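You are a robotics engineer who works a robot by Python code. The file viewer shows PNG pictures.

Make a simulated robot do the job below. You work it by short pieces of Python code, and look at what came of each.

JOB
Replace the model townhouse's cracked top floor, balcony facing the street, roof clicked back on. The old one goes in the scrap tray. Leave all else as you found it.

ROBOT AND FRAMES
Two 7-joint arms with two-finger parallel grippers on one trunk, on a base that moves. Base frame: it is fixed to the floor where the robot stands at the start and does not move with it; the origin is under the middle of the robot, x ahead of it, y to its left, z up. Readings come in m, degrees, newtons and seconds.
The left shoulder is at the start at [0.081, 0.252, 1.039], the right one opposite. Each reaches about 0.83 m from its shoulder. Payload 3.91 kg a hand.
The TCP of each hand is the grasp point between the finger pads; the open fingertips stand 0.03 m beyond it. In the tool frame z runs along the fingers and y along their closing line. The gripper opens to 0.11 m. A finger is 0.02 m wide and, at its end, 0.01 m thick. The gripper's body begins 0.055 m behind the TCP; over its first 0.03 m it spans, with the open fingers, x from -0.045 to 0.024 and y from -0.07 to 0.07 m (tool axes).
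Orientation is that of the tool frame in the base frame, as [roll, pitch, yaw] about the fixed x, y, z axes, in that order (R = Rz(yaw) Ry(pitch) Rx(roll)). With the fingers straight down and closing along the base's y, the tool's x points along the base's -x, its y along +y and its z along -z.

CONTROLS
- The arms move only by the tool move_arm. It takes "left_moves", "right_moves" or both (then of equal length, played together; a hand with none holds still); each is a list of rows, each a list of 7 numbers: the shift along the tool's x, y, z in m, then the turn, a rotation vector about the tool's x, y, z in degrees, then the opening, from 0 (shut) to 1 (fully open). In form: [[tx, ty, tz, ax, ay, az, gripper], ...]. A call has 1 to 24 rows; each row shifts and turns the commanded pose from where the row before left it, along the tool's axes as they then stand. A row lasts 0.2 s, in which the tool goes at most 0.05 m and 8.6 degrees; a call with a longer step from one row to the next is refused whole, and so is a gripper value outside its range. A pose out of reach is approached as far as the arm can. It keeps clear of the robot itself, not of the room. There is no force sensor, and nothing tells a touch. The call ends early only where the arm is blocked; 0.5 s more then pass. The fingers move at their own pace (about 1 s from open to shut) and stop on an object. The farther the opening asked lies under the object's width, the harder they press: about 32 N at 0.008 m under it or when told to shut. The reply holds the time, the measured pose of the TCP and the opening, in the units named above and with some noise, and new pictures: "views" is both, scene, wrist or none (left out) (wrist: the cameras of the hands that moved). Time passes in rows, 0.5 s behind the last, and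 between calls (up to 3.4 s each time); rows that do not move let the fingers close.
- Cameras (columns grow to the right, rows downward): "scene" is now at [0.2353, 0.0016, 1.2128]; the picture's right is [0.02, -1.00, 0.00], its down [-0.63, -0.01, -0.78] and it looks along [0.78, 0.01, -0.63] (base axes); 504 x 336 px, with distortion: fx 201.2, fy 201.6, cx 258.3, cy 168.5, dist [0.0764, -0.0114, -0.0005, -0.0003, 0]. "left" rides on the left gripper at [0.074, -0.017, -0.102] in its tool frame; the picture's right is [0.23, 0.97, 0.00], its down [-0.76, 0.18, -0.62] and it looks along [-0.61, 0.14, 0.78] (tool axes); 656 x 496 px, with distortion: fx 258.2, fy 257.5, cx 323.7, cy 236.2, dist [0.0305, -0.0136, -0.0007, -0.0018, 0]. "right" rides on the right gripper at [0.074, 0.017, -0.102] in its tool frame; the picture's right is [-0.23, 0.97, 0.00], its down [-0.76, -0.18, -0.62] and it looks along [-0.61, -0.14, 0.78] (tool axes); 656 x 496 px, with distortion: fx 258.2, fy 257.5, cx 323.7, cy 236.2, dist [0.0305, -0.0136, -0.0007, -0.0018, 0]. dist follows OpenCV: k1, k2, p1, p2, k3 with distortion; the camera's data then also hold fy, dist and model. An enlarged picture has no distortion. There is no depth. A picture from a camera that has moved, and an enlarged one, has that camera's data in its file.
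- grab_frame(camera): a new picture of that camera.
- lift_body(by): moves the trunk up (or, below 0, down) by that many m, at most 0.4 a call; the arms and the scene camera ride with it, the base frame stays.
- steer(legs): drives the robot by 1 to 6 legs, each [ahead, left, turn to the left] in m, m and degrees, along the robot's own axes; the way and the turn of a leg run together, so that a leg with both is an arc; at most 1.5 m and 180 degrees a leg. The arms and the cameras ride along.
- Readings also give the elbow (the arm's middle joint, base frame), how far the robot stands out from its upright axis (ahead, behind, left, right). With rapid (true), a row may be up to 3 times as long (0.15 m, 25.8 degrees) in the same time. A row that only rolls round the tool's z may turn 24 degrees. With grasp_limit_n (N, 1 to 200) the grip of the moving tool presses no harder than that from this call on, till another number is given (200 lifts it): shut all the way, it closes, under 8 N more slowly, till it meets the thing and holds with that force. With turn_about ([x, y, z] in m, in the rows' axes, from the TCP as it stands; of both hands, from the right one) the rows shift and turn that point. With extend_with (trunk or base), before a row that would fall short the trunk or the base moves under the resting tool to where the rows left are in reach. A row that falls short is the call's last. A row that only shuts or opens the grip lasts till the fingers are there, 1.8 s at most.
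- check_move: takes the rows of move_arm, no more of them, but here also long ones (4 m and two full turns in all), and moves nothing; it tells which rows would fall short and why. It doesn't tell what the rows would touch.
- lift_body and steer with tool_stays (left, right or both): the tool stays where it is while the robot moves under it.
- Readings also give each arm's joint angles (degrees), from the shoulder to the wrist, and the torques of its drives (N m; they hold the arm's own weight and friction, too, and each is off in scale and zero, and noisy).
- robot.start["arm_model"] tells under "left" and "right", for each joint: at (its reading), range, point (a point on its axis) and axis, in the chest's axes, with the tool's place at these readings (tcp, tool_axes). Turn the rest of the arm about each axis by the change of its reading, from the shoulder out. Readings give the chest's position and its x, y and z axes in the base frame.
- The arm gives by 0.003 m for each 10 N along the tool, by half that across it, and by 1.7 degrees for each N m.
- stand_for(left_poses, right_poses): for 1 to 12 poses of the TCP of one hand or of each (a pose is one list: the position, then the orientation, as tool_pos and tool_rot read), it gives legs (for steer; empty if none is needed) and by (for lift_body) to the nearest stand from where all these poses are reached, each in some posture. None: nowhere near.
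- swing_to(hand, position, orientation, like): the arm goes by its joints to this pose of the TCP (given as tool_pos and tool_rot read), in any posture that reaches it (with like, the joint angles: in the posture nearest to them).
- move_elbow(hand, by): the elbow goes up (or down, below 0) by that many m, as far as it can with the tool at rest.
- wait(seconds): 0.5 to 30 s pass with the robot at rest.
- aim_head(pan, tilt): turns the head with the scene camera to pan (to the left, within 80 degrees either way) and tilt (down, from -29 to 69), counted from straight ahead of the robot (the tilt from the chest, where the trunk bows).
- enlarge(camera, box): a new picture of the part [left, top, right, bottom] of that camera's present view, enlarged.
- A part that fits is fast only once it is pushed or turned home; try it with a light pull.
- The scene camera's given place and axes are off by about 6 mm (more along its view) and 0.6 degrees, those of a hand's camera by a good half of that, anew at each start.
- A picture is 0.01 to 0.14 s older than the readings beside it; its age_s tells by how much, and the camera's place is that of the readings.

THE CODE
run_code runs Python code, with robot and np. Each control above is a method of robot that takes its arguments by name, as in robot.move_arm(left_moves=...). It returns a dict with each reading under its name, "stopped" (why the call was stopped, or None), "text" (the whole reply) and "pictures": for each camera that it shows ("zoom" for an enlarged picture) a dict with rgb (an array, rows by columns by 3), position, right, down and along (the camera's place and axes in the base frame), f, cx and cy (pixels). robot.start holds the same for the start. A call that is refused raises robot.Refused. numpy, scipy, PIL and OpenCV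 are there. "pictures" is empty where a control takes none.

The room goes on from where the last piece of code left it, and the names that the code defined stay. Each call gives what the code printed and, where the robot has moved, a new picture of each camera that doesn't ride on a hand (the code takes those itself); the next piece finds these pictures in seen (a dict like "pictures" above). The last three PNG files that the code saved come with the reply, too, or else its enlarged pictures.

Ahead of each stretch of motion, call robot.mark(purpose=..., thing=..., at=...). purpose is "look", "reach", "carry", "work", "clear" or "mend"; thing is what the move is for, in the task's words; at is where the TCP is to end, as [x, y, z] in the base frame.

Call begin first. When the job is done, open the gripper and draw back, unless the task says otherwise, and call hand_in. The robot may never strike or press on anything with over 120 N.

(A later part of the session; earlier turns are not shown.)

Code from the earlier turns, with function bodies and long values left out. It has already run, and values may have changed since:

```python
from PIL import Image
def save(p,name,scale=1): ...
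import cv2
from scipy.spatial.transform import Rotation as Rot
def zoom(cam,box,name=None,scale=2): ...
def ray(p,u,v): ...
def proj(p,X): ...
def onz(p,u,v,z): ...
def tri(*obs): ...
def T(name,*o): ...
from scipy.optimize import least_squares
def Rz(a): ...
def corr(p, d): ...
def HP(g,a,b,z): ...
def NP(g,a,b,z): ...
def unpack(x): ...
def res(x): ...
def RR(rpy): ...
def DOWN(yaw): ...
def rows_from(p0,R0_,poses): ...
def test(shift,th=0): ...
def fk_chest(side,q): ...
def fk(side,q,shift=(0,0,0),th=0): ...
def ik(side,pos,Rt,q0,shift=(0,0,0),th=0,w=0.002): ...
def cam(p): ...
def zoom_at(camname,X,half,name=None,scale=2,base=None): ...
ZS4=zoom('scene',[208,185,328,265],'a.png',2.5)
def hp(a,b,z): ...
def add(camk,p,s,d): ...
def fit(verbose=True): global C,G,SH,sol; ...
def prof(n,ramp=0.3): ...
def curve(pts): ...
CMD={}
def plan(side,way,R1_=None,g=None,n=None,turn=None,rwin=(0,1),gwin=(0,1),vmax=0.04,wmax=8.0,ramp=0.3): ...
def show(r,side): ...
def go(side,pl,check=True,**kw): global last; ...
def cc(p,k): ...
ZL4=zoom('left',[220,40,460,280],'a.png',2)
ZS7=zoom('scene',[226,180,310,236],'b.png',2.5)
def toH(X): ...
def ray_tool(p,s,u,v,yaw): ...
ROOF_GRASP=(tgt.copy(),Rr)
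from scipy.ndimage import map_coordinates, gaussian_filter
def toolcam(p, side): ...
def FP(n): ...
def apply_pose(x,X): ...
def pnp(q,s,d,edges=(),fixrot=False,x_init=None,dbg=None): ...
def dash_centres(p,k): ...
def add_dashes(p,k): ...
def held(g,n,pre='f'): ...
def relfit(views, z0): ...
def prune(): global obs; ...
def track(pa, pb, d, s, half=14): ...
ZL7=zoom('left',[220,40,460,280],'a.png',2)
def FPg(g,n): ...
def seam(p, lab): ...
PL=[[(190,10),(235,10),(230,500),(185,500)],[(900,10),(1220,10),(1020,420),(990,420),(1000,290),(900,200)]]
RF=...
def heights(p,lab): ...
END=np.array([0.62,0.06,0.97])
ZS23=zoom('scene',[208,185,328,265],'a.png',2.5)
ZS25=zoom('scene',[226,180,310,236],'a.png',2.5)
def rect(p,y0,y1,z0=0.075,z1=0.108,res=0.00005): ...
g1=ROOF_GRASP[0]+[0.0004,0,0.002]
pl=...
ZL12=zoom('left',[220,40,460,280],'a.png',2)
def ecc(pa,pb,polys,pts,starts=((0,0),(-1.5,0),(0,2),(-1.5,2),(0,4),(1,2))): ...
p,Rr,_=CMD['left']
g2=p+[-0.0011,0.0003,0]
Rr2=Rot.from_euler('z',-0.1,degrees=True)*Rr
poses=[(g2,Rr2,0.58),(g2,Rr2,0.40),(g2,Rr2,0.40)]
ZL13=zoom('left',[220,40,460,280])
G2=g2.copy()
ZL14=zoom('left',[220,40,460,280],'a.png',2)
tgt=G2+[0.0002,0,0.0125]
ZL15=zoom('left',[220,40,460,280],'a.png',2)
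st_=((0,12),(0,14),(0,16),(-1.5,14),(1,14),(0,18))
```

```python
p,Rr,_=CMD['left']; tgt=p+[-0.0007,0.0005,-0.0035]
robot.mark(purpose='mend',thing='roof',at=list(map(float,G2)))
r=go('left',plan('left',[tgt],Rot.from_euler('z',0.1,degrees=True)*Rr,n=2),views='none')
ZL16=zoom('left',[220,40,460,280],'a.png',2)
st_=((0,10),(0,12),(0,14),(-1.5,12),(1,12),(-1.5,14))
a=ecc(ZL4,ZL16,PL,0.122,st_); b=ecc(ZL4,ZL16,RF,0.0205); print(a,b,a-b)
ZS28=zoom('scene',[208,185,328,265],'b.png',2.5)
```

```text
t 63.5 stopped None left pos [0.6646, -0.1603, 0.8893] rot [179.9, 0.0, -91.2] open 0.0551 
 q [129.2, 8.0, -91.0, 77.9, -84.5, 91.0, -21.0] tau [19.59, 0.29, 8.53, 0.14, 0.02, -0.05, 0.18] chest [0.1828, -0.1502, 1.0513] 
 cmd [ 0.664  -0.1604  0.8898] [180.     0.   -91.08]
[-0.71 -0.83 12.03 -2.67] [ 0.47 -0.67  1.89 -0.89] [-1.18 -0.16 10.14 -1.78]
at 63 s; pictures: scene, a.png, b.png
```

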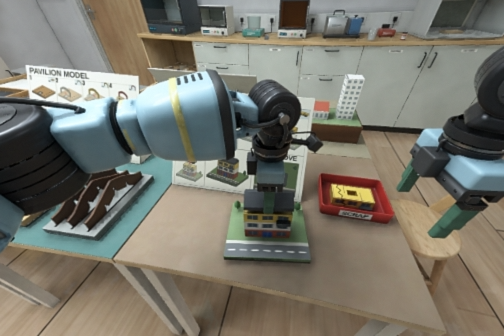

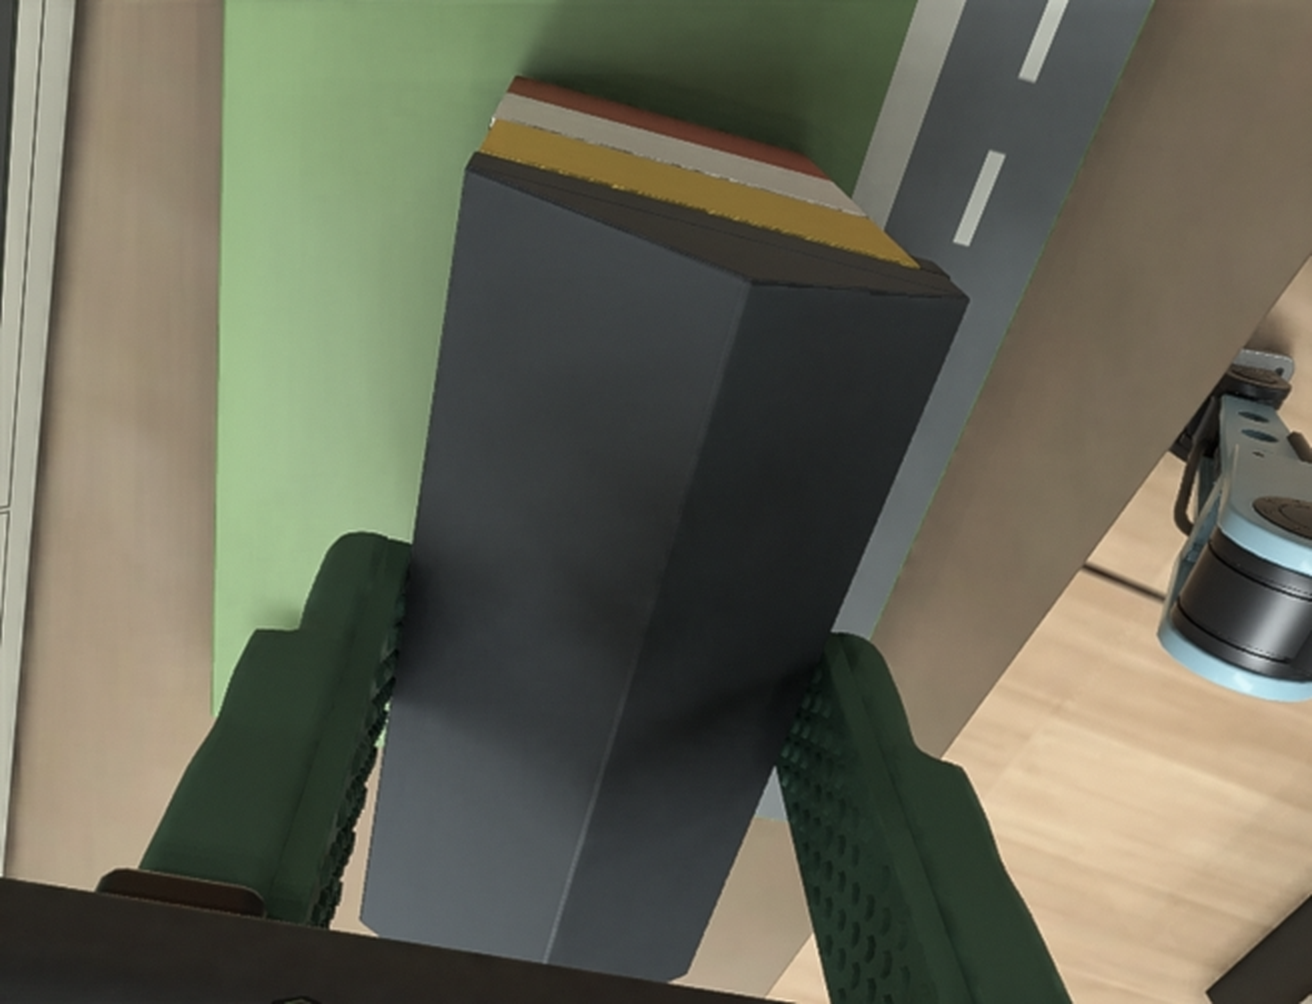

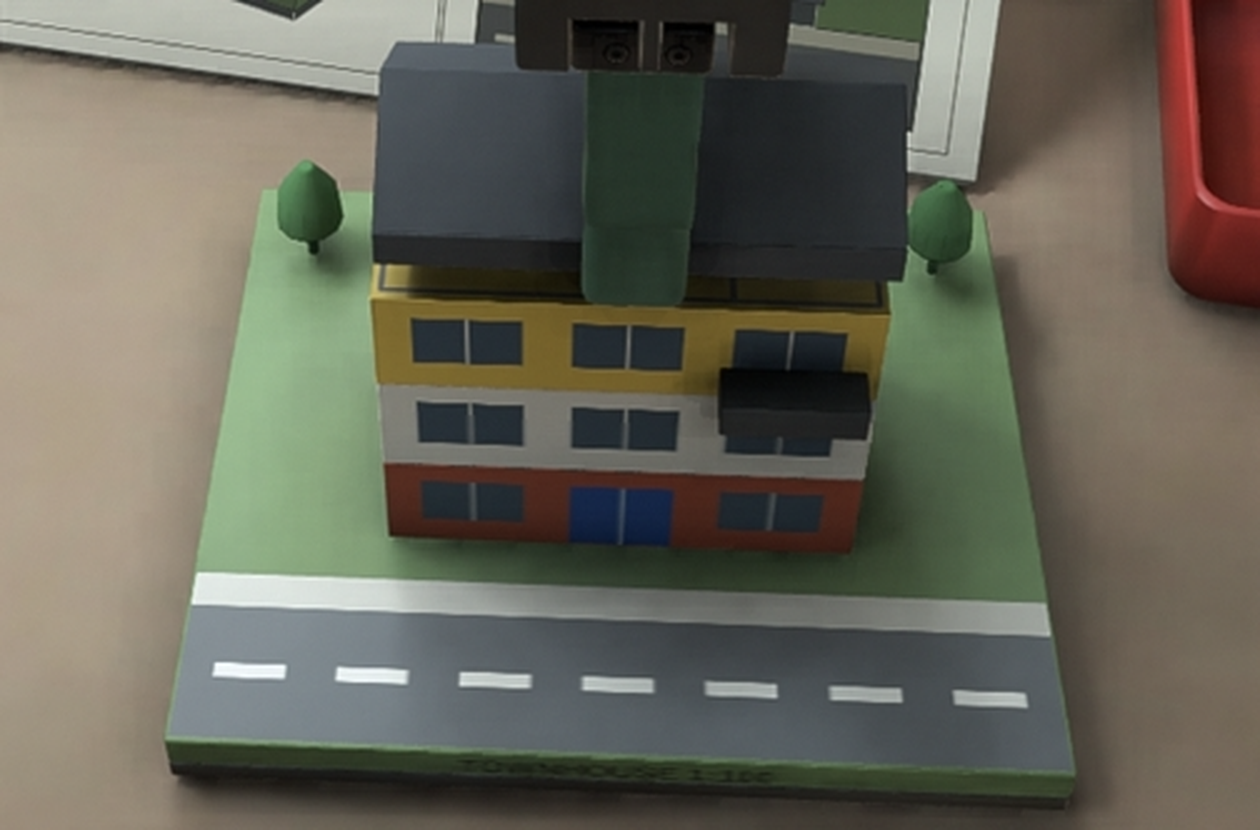

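```python
p,Rr,_=CMD['left']; xy=p[:2]+[0.0,0.0007]
poses=[(np.r_[xy,z],Rr,0.40) for z in (0.8893,0.887,0.884,0.8815,0.8803)]
r=go('left',(rows_from(p,Rr,poses),poses),views='none')
ZL17=zoom('left',[220,40,460,280]); a=ecc(ZL4,ZL17,PL,0.122); b=ecc(ZL4,ZL17,RF,0.0205); print(a,b,a-b)
if (a-b)[2]<3 and r['left_joint torques'][0]>16:
    r=go('left',plan('left',[np.r_[xy,0.8665]],n=5),views='none')
    ZL18=zoom('left',[220,40,460,280],'a.png',2); heights(ZL18,'pressed')
ZS29=zoom('scene',[226,180,310,236],'b.png',2.5)
```

```text
t 64.8 stopped None left pos [0.6659, -0.1596, 0.8807] rot [179.8, 0.0, -91.2] open 0.0551 
 q [129.7, 8.1, -92.7, 78.1, -83.8, 89.5, -21.2] tau [19.55, 0.72, 8.3, -0.11, -0.12, 0.02, 0.18] chest [0.183, -0.1486, 1.0492] 
 cmd [ 0.664  -0.1597  0.8803] [180.     0.   -91.08]
[ 0.42 -0.19  3.09 -2.87] [ 0.51 -0.67  1.64 -0.32] [-0.09  0.48  1.45 -2.55]
t 66.0 stopped None left pos [0.6639, -0.1599, 0.8803] rot [-179.9, -0.1, -91.2] open 0.0551 
 q [129.4, 8.3, -92.7, 78.3, -84.2, 89.2, -21.0] tau [8.53, -0.39, 0.42, 1.71, 0.46, 0.0, 0.32] chest [0.1824, -0.1492, 1.0488] 
 cmd [ 0.664  -0.1597  0.8665] [180.     0.   -91.08]
pressed plate [ 0.1  -0.16  1.81 -3.18] roof [ 0.52 -0.71  1.26  0.11] -> roof over first seat mm 0.55
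at 66 s; pictures: scene, a.png, b.png
```

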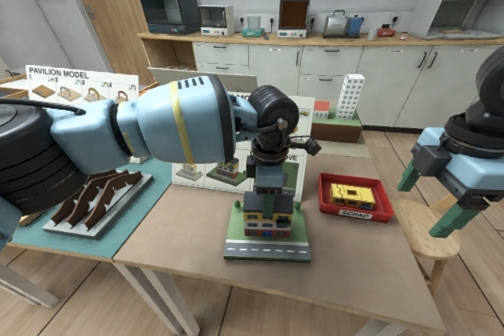

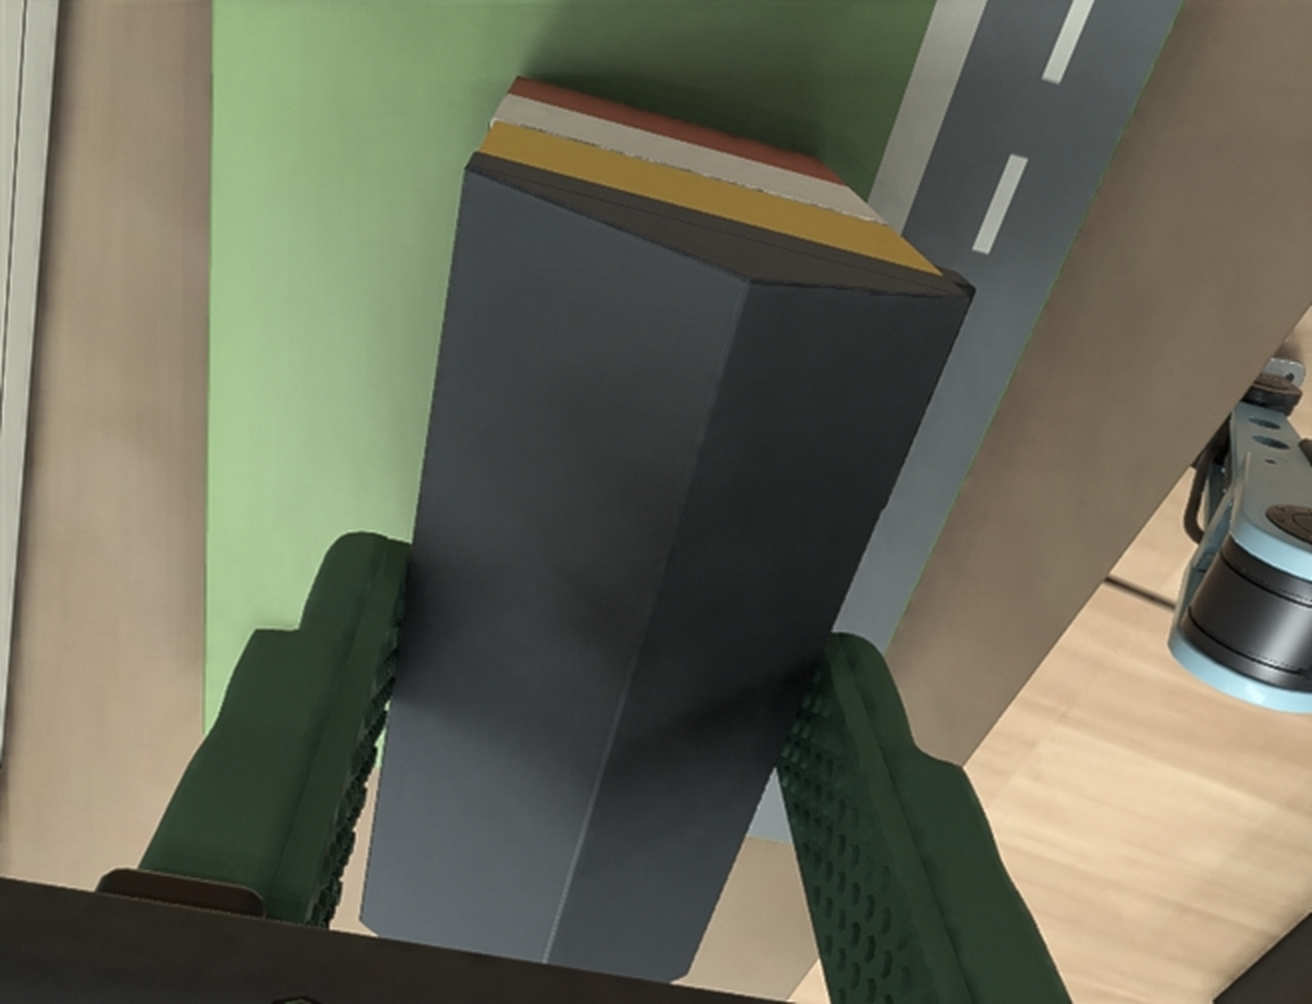

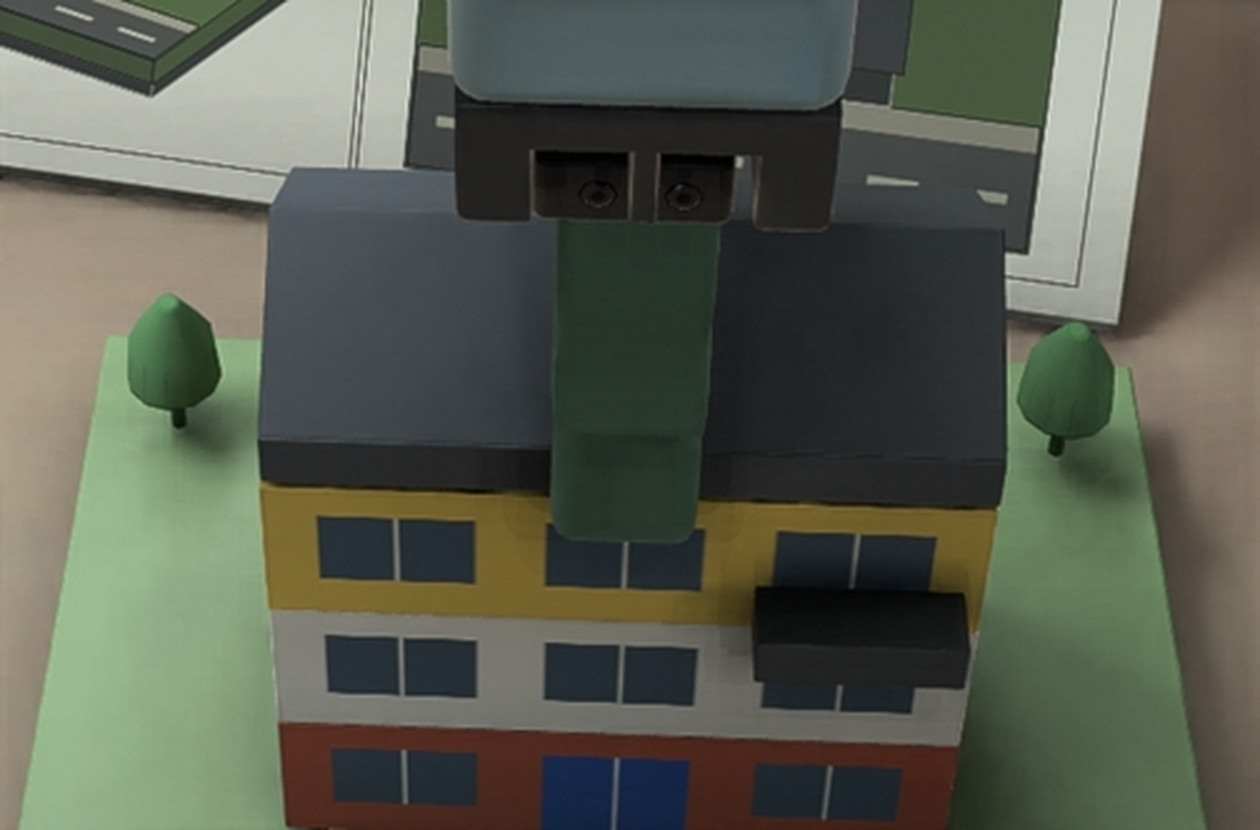

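```python
p,Rr,_=CMD['left']
robot.mark(purpose='work',thing='roof',at=[float(p[0]),float(p[1]),0.880])
poses=[(np.r_[p[:2],z],Rr,0.40) for z in (0.8705,0.875,0.878,0.879)]
r=go('left',(rows_from(p,Rr,poses),poses),views='none')
ZL19=zoom('left',[220,40,460,280]); heights(ZL19,'eased')
ZS30=zoom('scene',[226,180,310,236],'b.png',2.5)
```

```text
t 66.9 stopped None left pos [0.6639, -0.1599, 0.8802] rot [-179.8, -0.1, -91.2] open 0.0551 
 q [129.5, 8.4, -92.6, 78.7, -84.2, 89.2, -20.8] tau [18.57, 1.35, 7.05, 0.72, 0.49, 0.65, 0.25] chest [0.1828, -0.1485, 1.0486] 
 cmd [ 0.664  -0.1597  0.879 ] [180.     0.   -91.08]
eased plate [ 0.05 -0.01  1.74 -3.71] roof [ 0.53 -0.7   1.18  0.14] -> roof over first seat mm 0.56
at 67 s; pictures: scene, b.png
```

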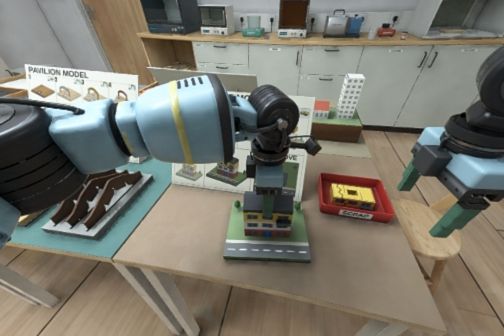

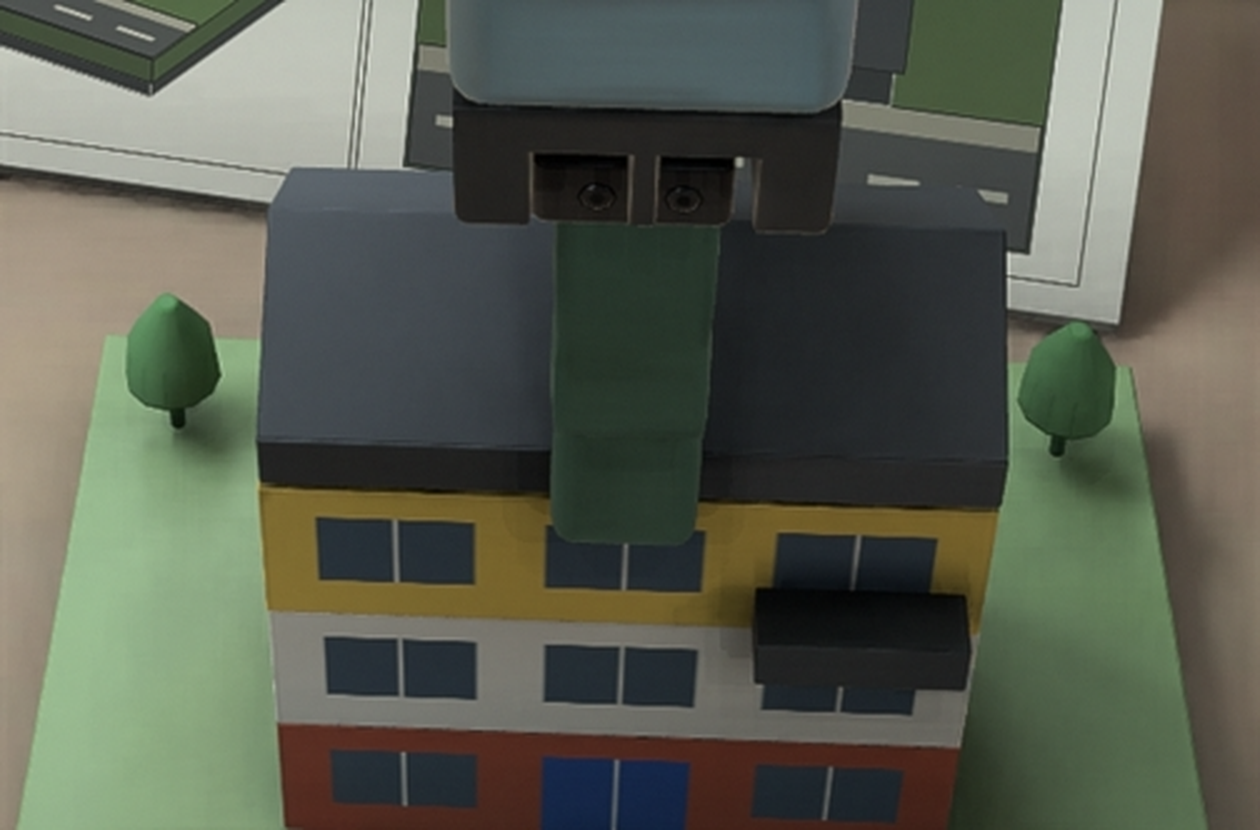

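```python
p,Rr,_=CMD['left']
poses=[(np.r_[p[:2],z],Rr,0.40) for z in (0.8805,0.8817)]
r=go('left',(rows_from(p,Rr,poses),poses),views='none',check=False)
ZL20=zoom('left',[220,40,460,280])
p,Rr,_=CMD['left']
poses=[(np.r_[p[:2],z],Rr,0.40) for z in (0.880,0.8788)]
r=go('left',(rows_from(p,Rr,poses),poses),views='none',check=False)
ZL21=zoom('left',[220,40,460,280])
heights(ZL20,'pull'); heights(ZL21,'relaxed')
ZS31=zoom('scene',[226,180,310,236],'b.png',2.5)
```

```text
t 67.6 stopped None left pos [0.6639, -0.1599, 0.8802] rot [-179.9, -0.1, -91.2] open 0.0551 
 q [129.5, 8.4, -92.6, 78.7, -84.2, 89.2, -20.8] tau [21.95, 1.88, 10.01, 0.21, 0.15, 0.68, 0.21] chest [0.1828, -0.1486, 1.0487] 
 cmd [ 0.664  -0.1597  0.8817] [180.     0.   -91.08]
t 68.1 stopped None left pos [0.6639, -0.1599, 0.8802] rot [-179.9, -0.1, -91.2] open 0.0551 
 q [129.5, 8.4, -92.6, 78.6, -84.2, 89.2, -20.9] tau [19.75, 0.82, 8.61, 0.06, -0.05, 0.56, 0.27] chest [0.1827, -0.1486, 1.0488] 
 cmd [ 0.664  -0.1597  0.8788] [180.     0.   -91.08]
pull plate [ 0.07 -0.06  1.74 -3.77] roof [ 0.53 -0.7   1.2   0.3 ] -> roof over first seat mm 0.54
relaxed plate [ 0.05 -0.05  1.75 -3.78] roof [ 0.53 -0.7   1.2   0.24] -> roof over first seat mm 0.55
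at 68 s; pictures: scene, b.png
```

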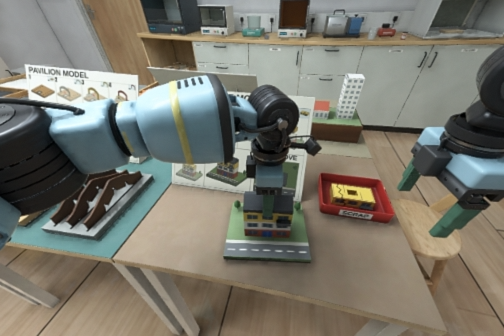

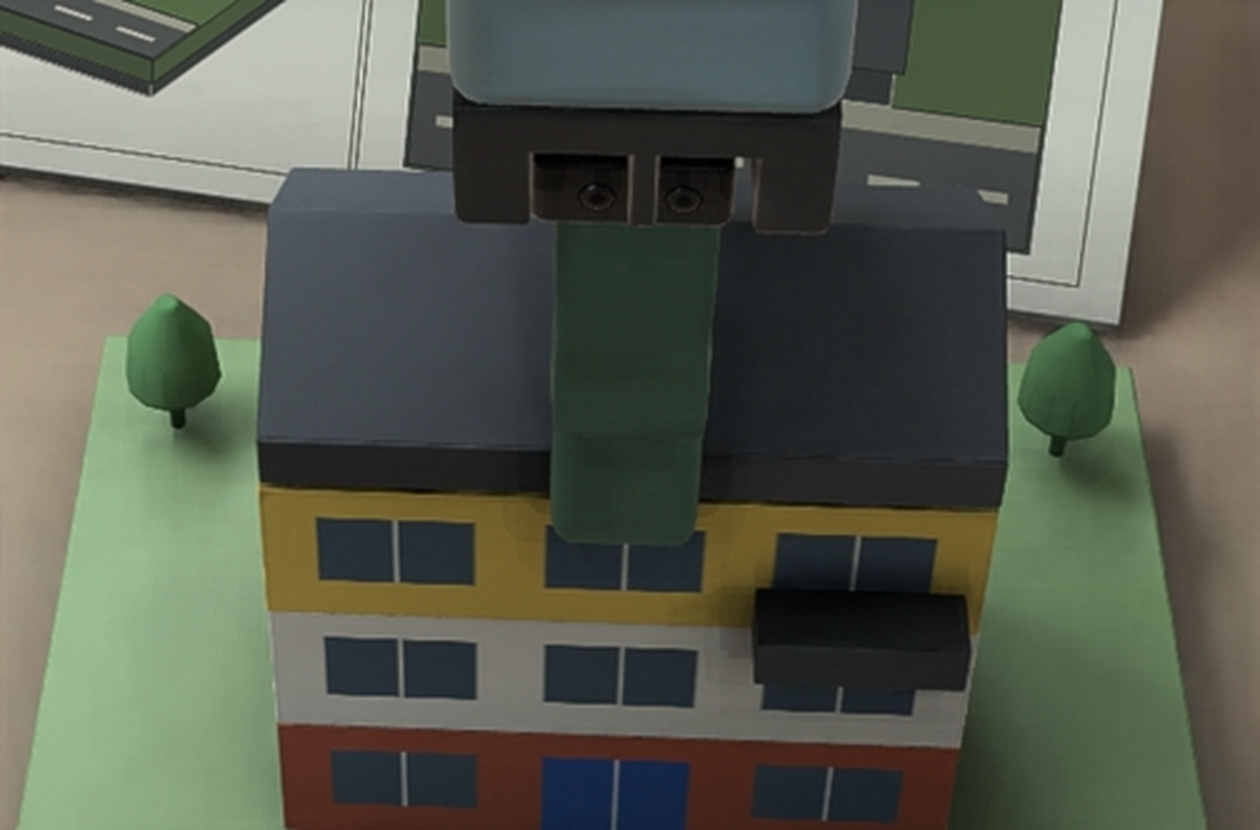

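```python
p,Rr,_=CMD['left']
robot.mark(purpose='clear',thing='roof',at=list(map(float,END)))
poses=[(p,Rr,0.66)]
r=go('left',(rows_from(p,Rr,poses),poses),views='none',check=False)
ZL22=zoom('left',[220,40,460,280],'a.png',2); heights(ZL22,'released')
ZS32=zoom('scene',[226,180,310,236],'b.png',2.5)
```

```text
t 68.7 stopped None left pos [0.6641, -0.1596, 0.8804] rot [-179.8, -0.1, -91.2] open 0.0721 
 q [129.5, 8.4, -92.6, 78.6, -84.2, 89.2, -20.8] tau [19.32, -0.18, 8.1, -0.31, 0.18, 0.16, 0.26] chest [0.1827, -0.1483, 1.0488] 
 cmd [ 0.664  -0.1597  0.8788] [180.     0.   -91.08]
released plate [ 0.37  0.23  1.9  -3.03] roof [ 0.88 -0.49  1.38  0.5 ] -> roof over first seat mm 0.52
at 69 s; pictures: scene, a.png, b.png
```

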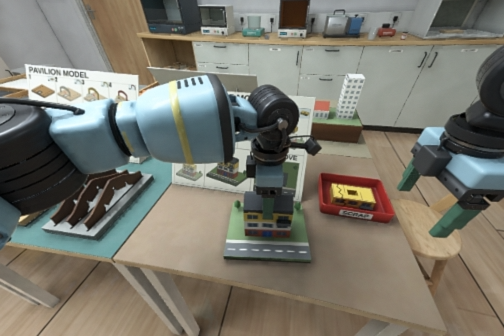

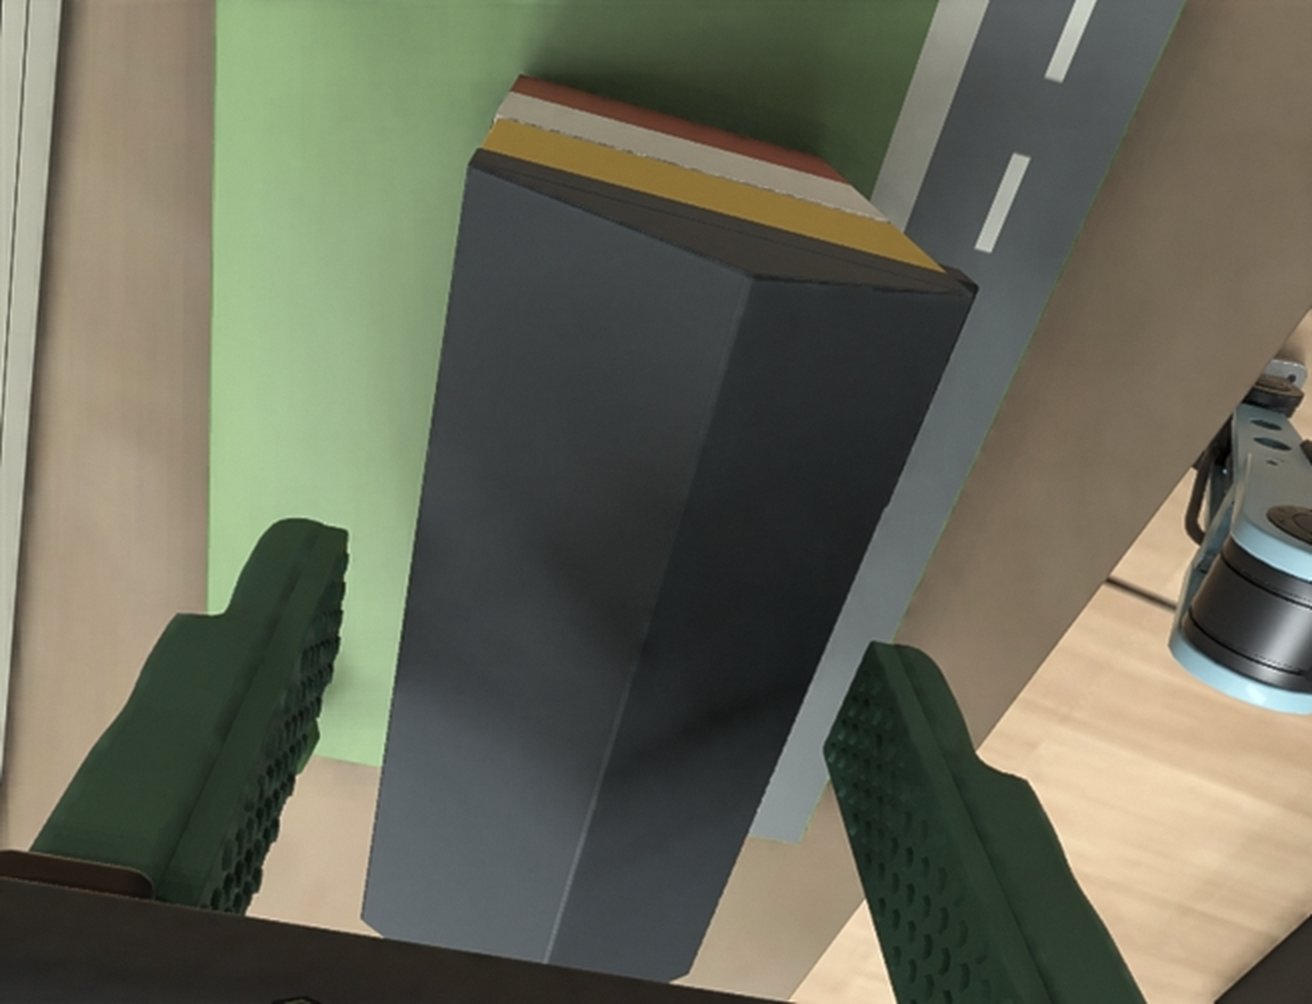

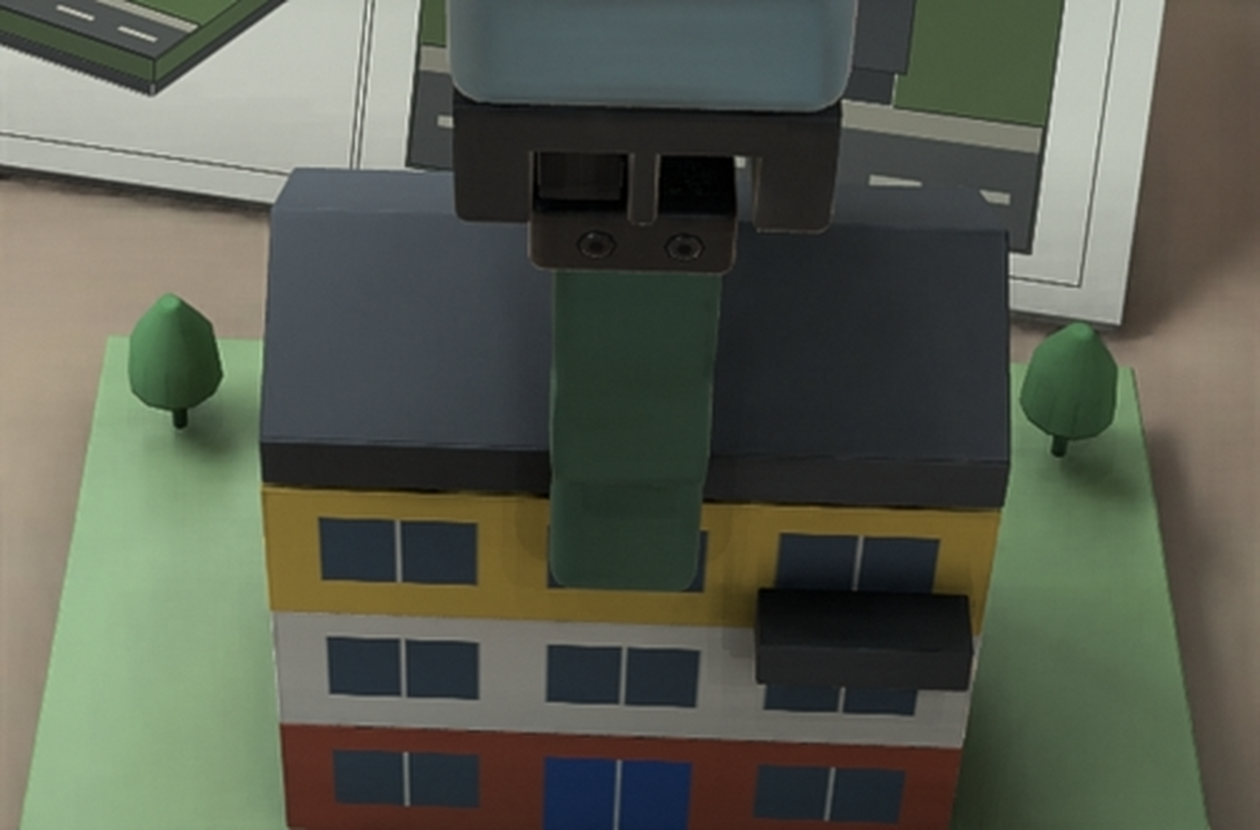

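```python
p,Rr,_=CMD['left']
r=go('left',plan('left',[p+[0,0,0.075],p+[-0.008,0.04,0.09],END],g=1.0,gwin=(0.1,0.7),vmax=0.04),views='none')
ZS33=zoom('scene',[208,185,328,265],'a.png',2.5)
ZS34=zoom('scene',[226,180,310,236])
for p_,lab in ((ZS4,'start '),(ZS23,'loose '),(ZS33,'end   ')): seam(p_,lab)
rowsI=[np.hstack([rect(p_,0.060,0.028,0.083,0.105,0.00007),rect(p_,-0.028,-0.060,0.083,0.105,0.00007)]) for p_ in (ZS7,ZS25,ZS34)]
Image.fromarray(np.vstack(rowsI)).save('b.png')
save(robot.grab_frame(camera='scene')['pictures']['scene'],'c.png',2)
```

```text
t 71.1 stopped None left pos [0.6201, 0.0634, 0.9708] rot [179.9, -0.2, -91.2] open 0.1099 
 q [136.5, 44.8, -85.8, 104.6, -77.4, 100.4, -29.6] tau [15.43, -1.51, 8.22, -0.87, 0.13, 0.07, 0.33] chest [0.1833, -0.1499, 1.05] 
 cmd [0.62 0.06 0.97] [180.     0.   -91.08]
start  [  0.17  30.    60.66  90.23 100.56] [ -0.32  30.    60.41  90.3  100.42]
loose  [ -0.43  30.    59.3   89.6  101.59] [ -0.23  30.    59.38  89.63 101.89]
end    [ -0.06  30.    59.53  89.37 100.11] [  0.07  30.    59.53  89.7  100.58]
at 71 s; pictures: scene, a.png, b.png, c.png
```

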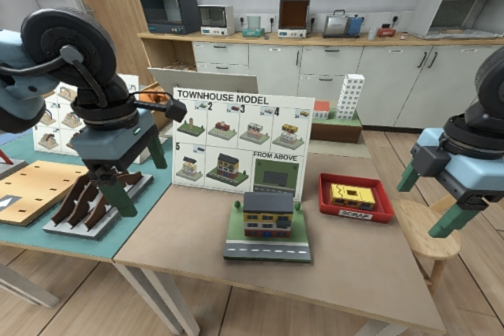

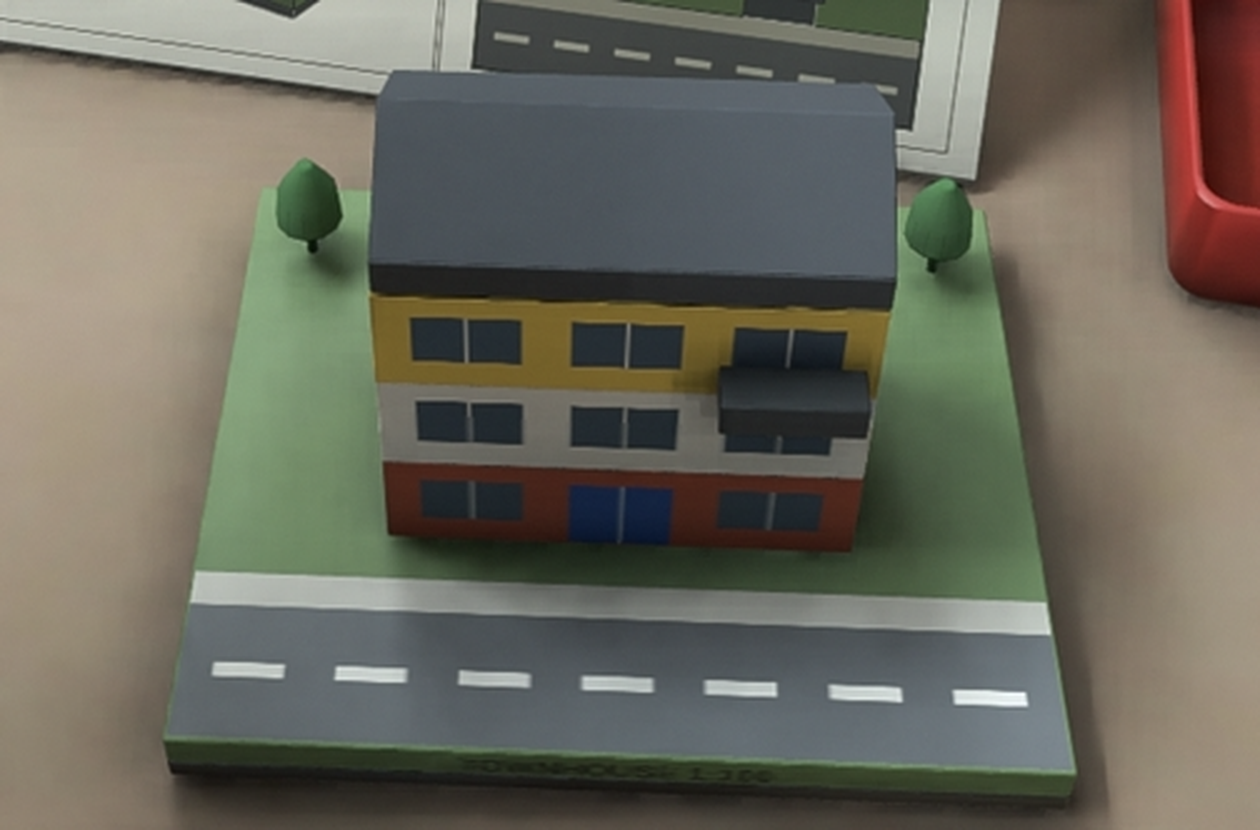

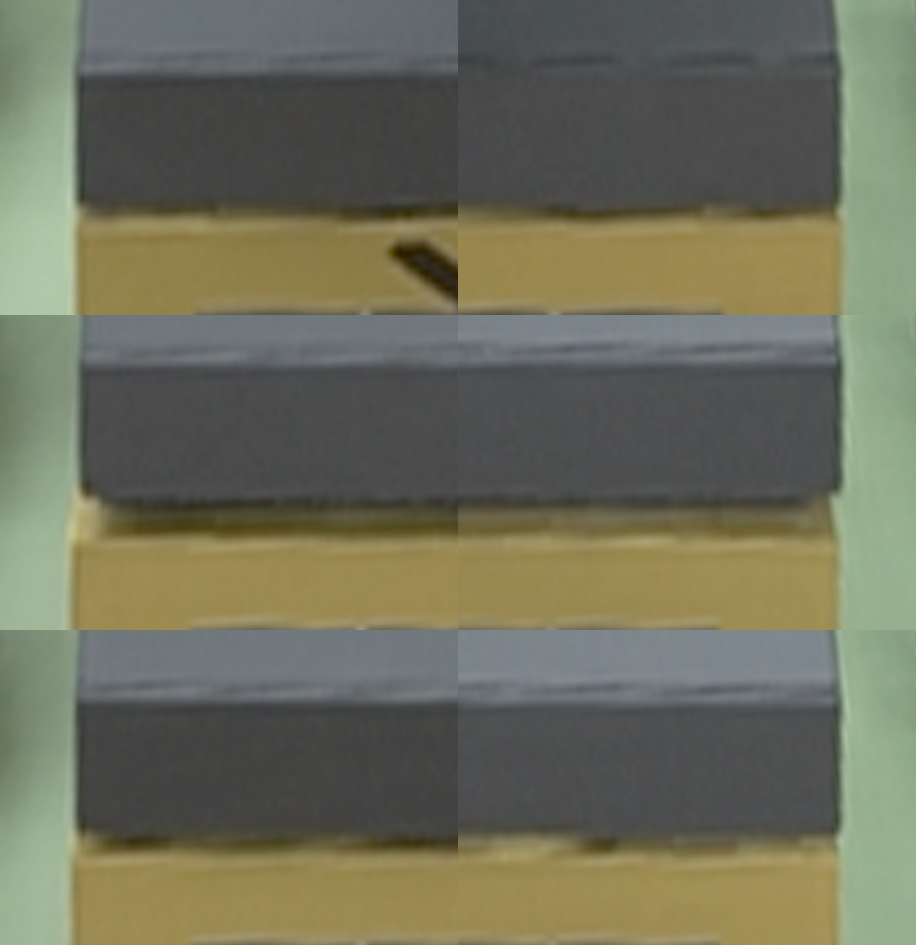

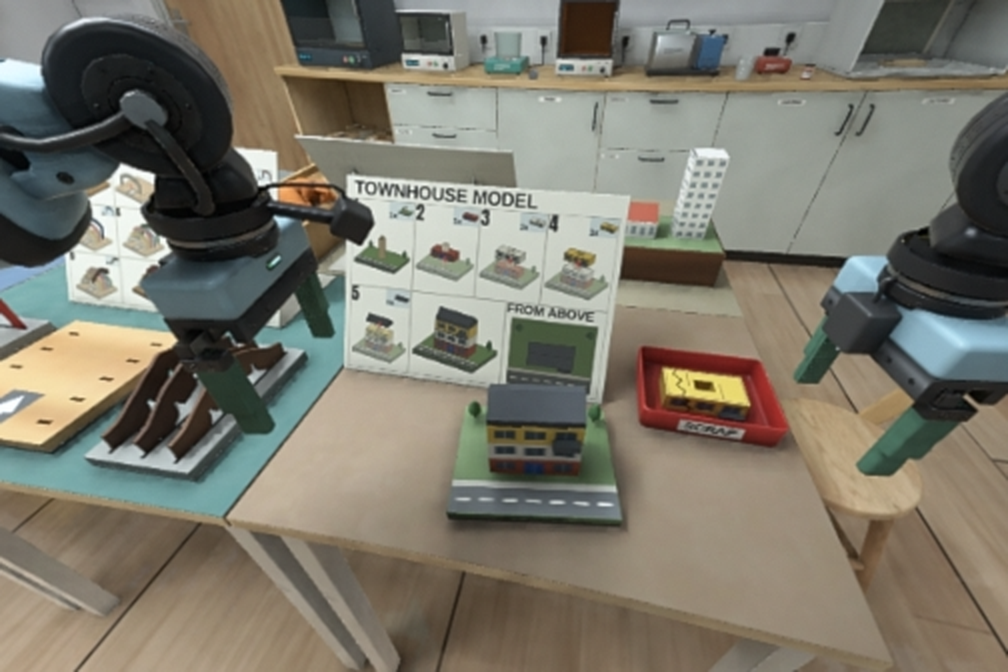

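Request:
hand_in()

```text
Handed in.
```

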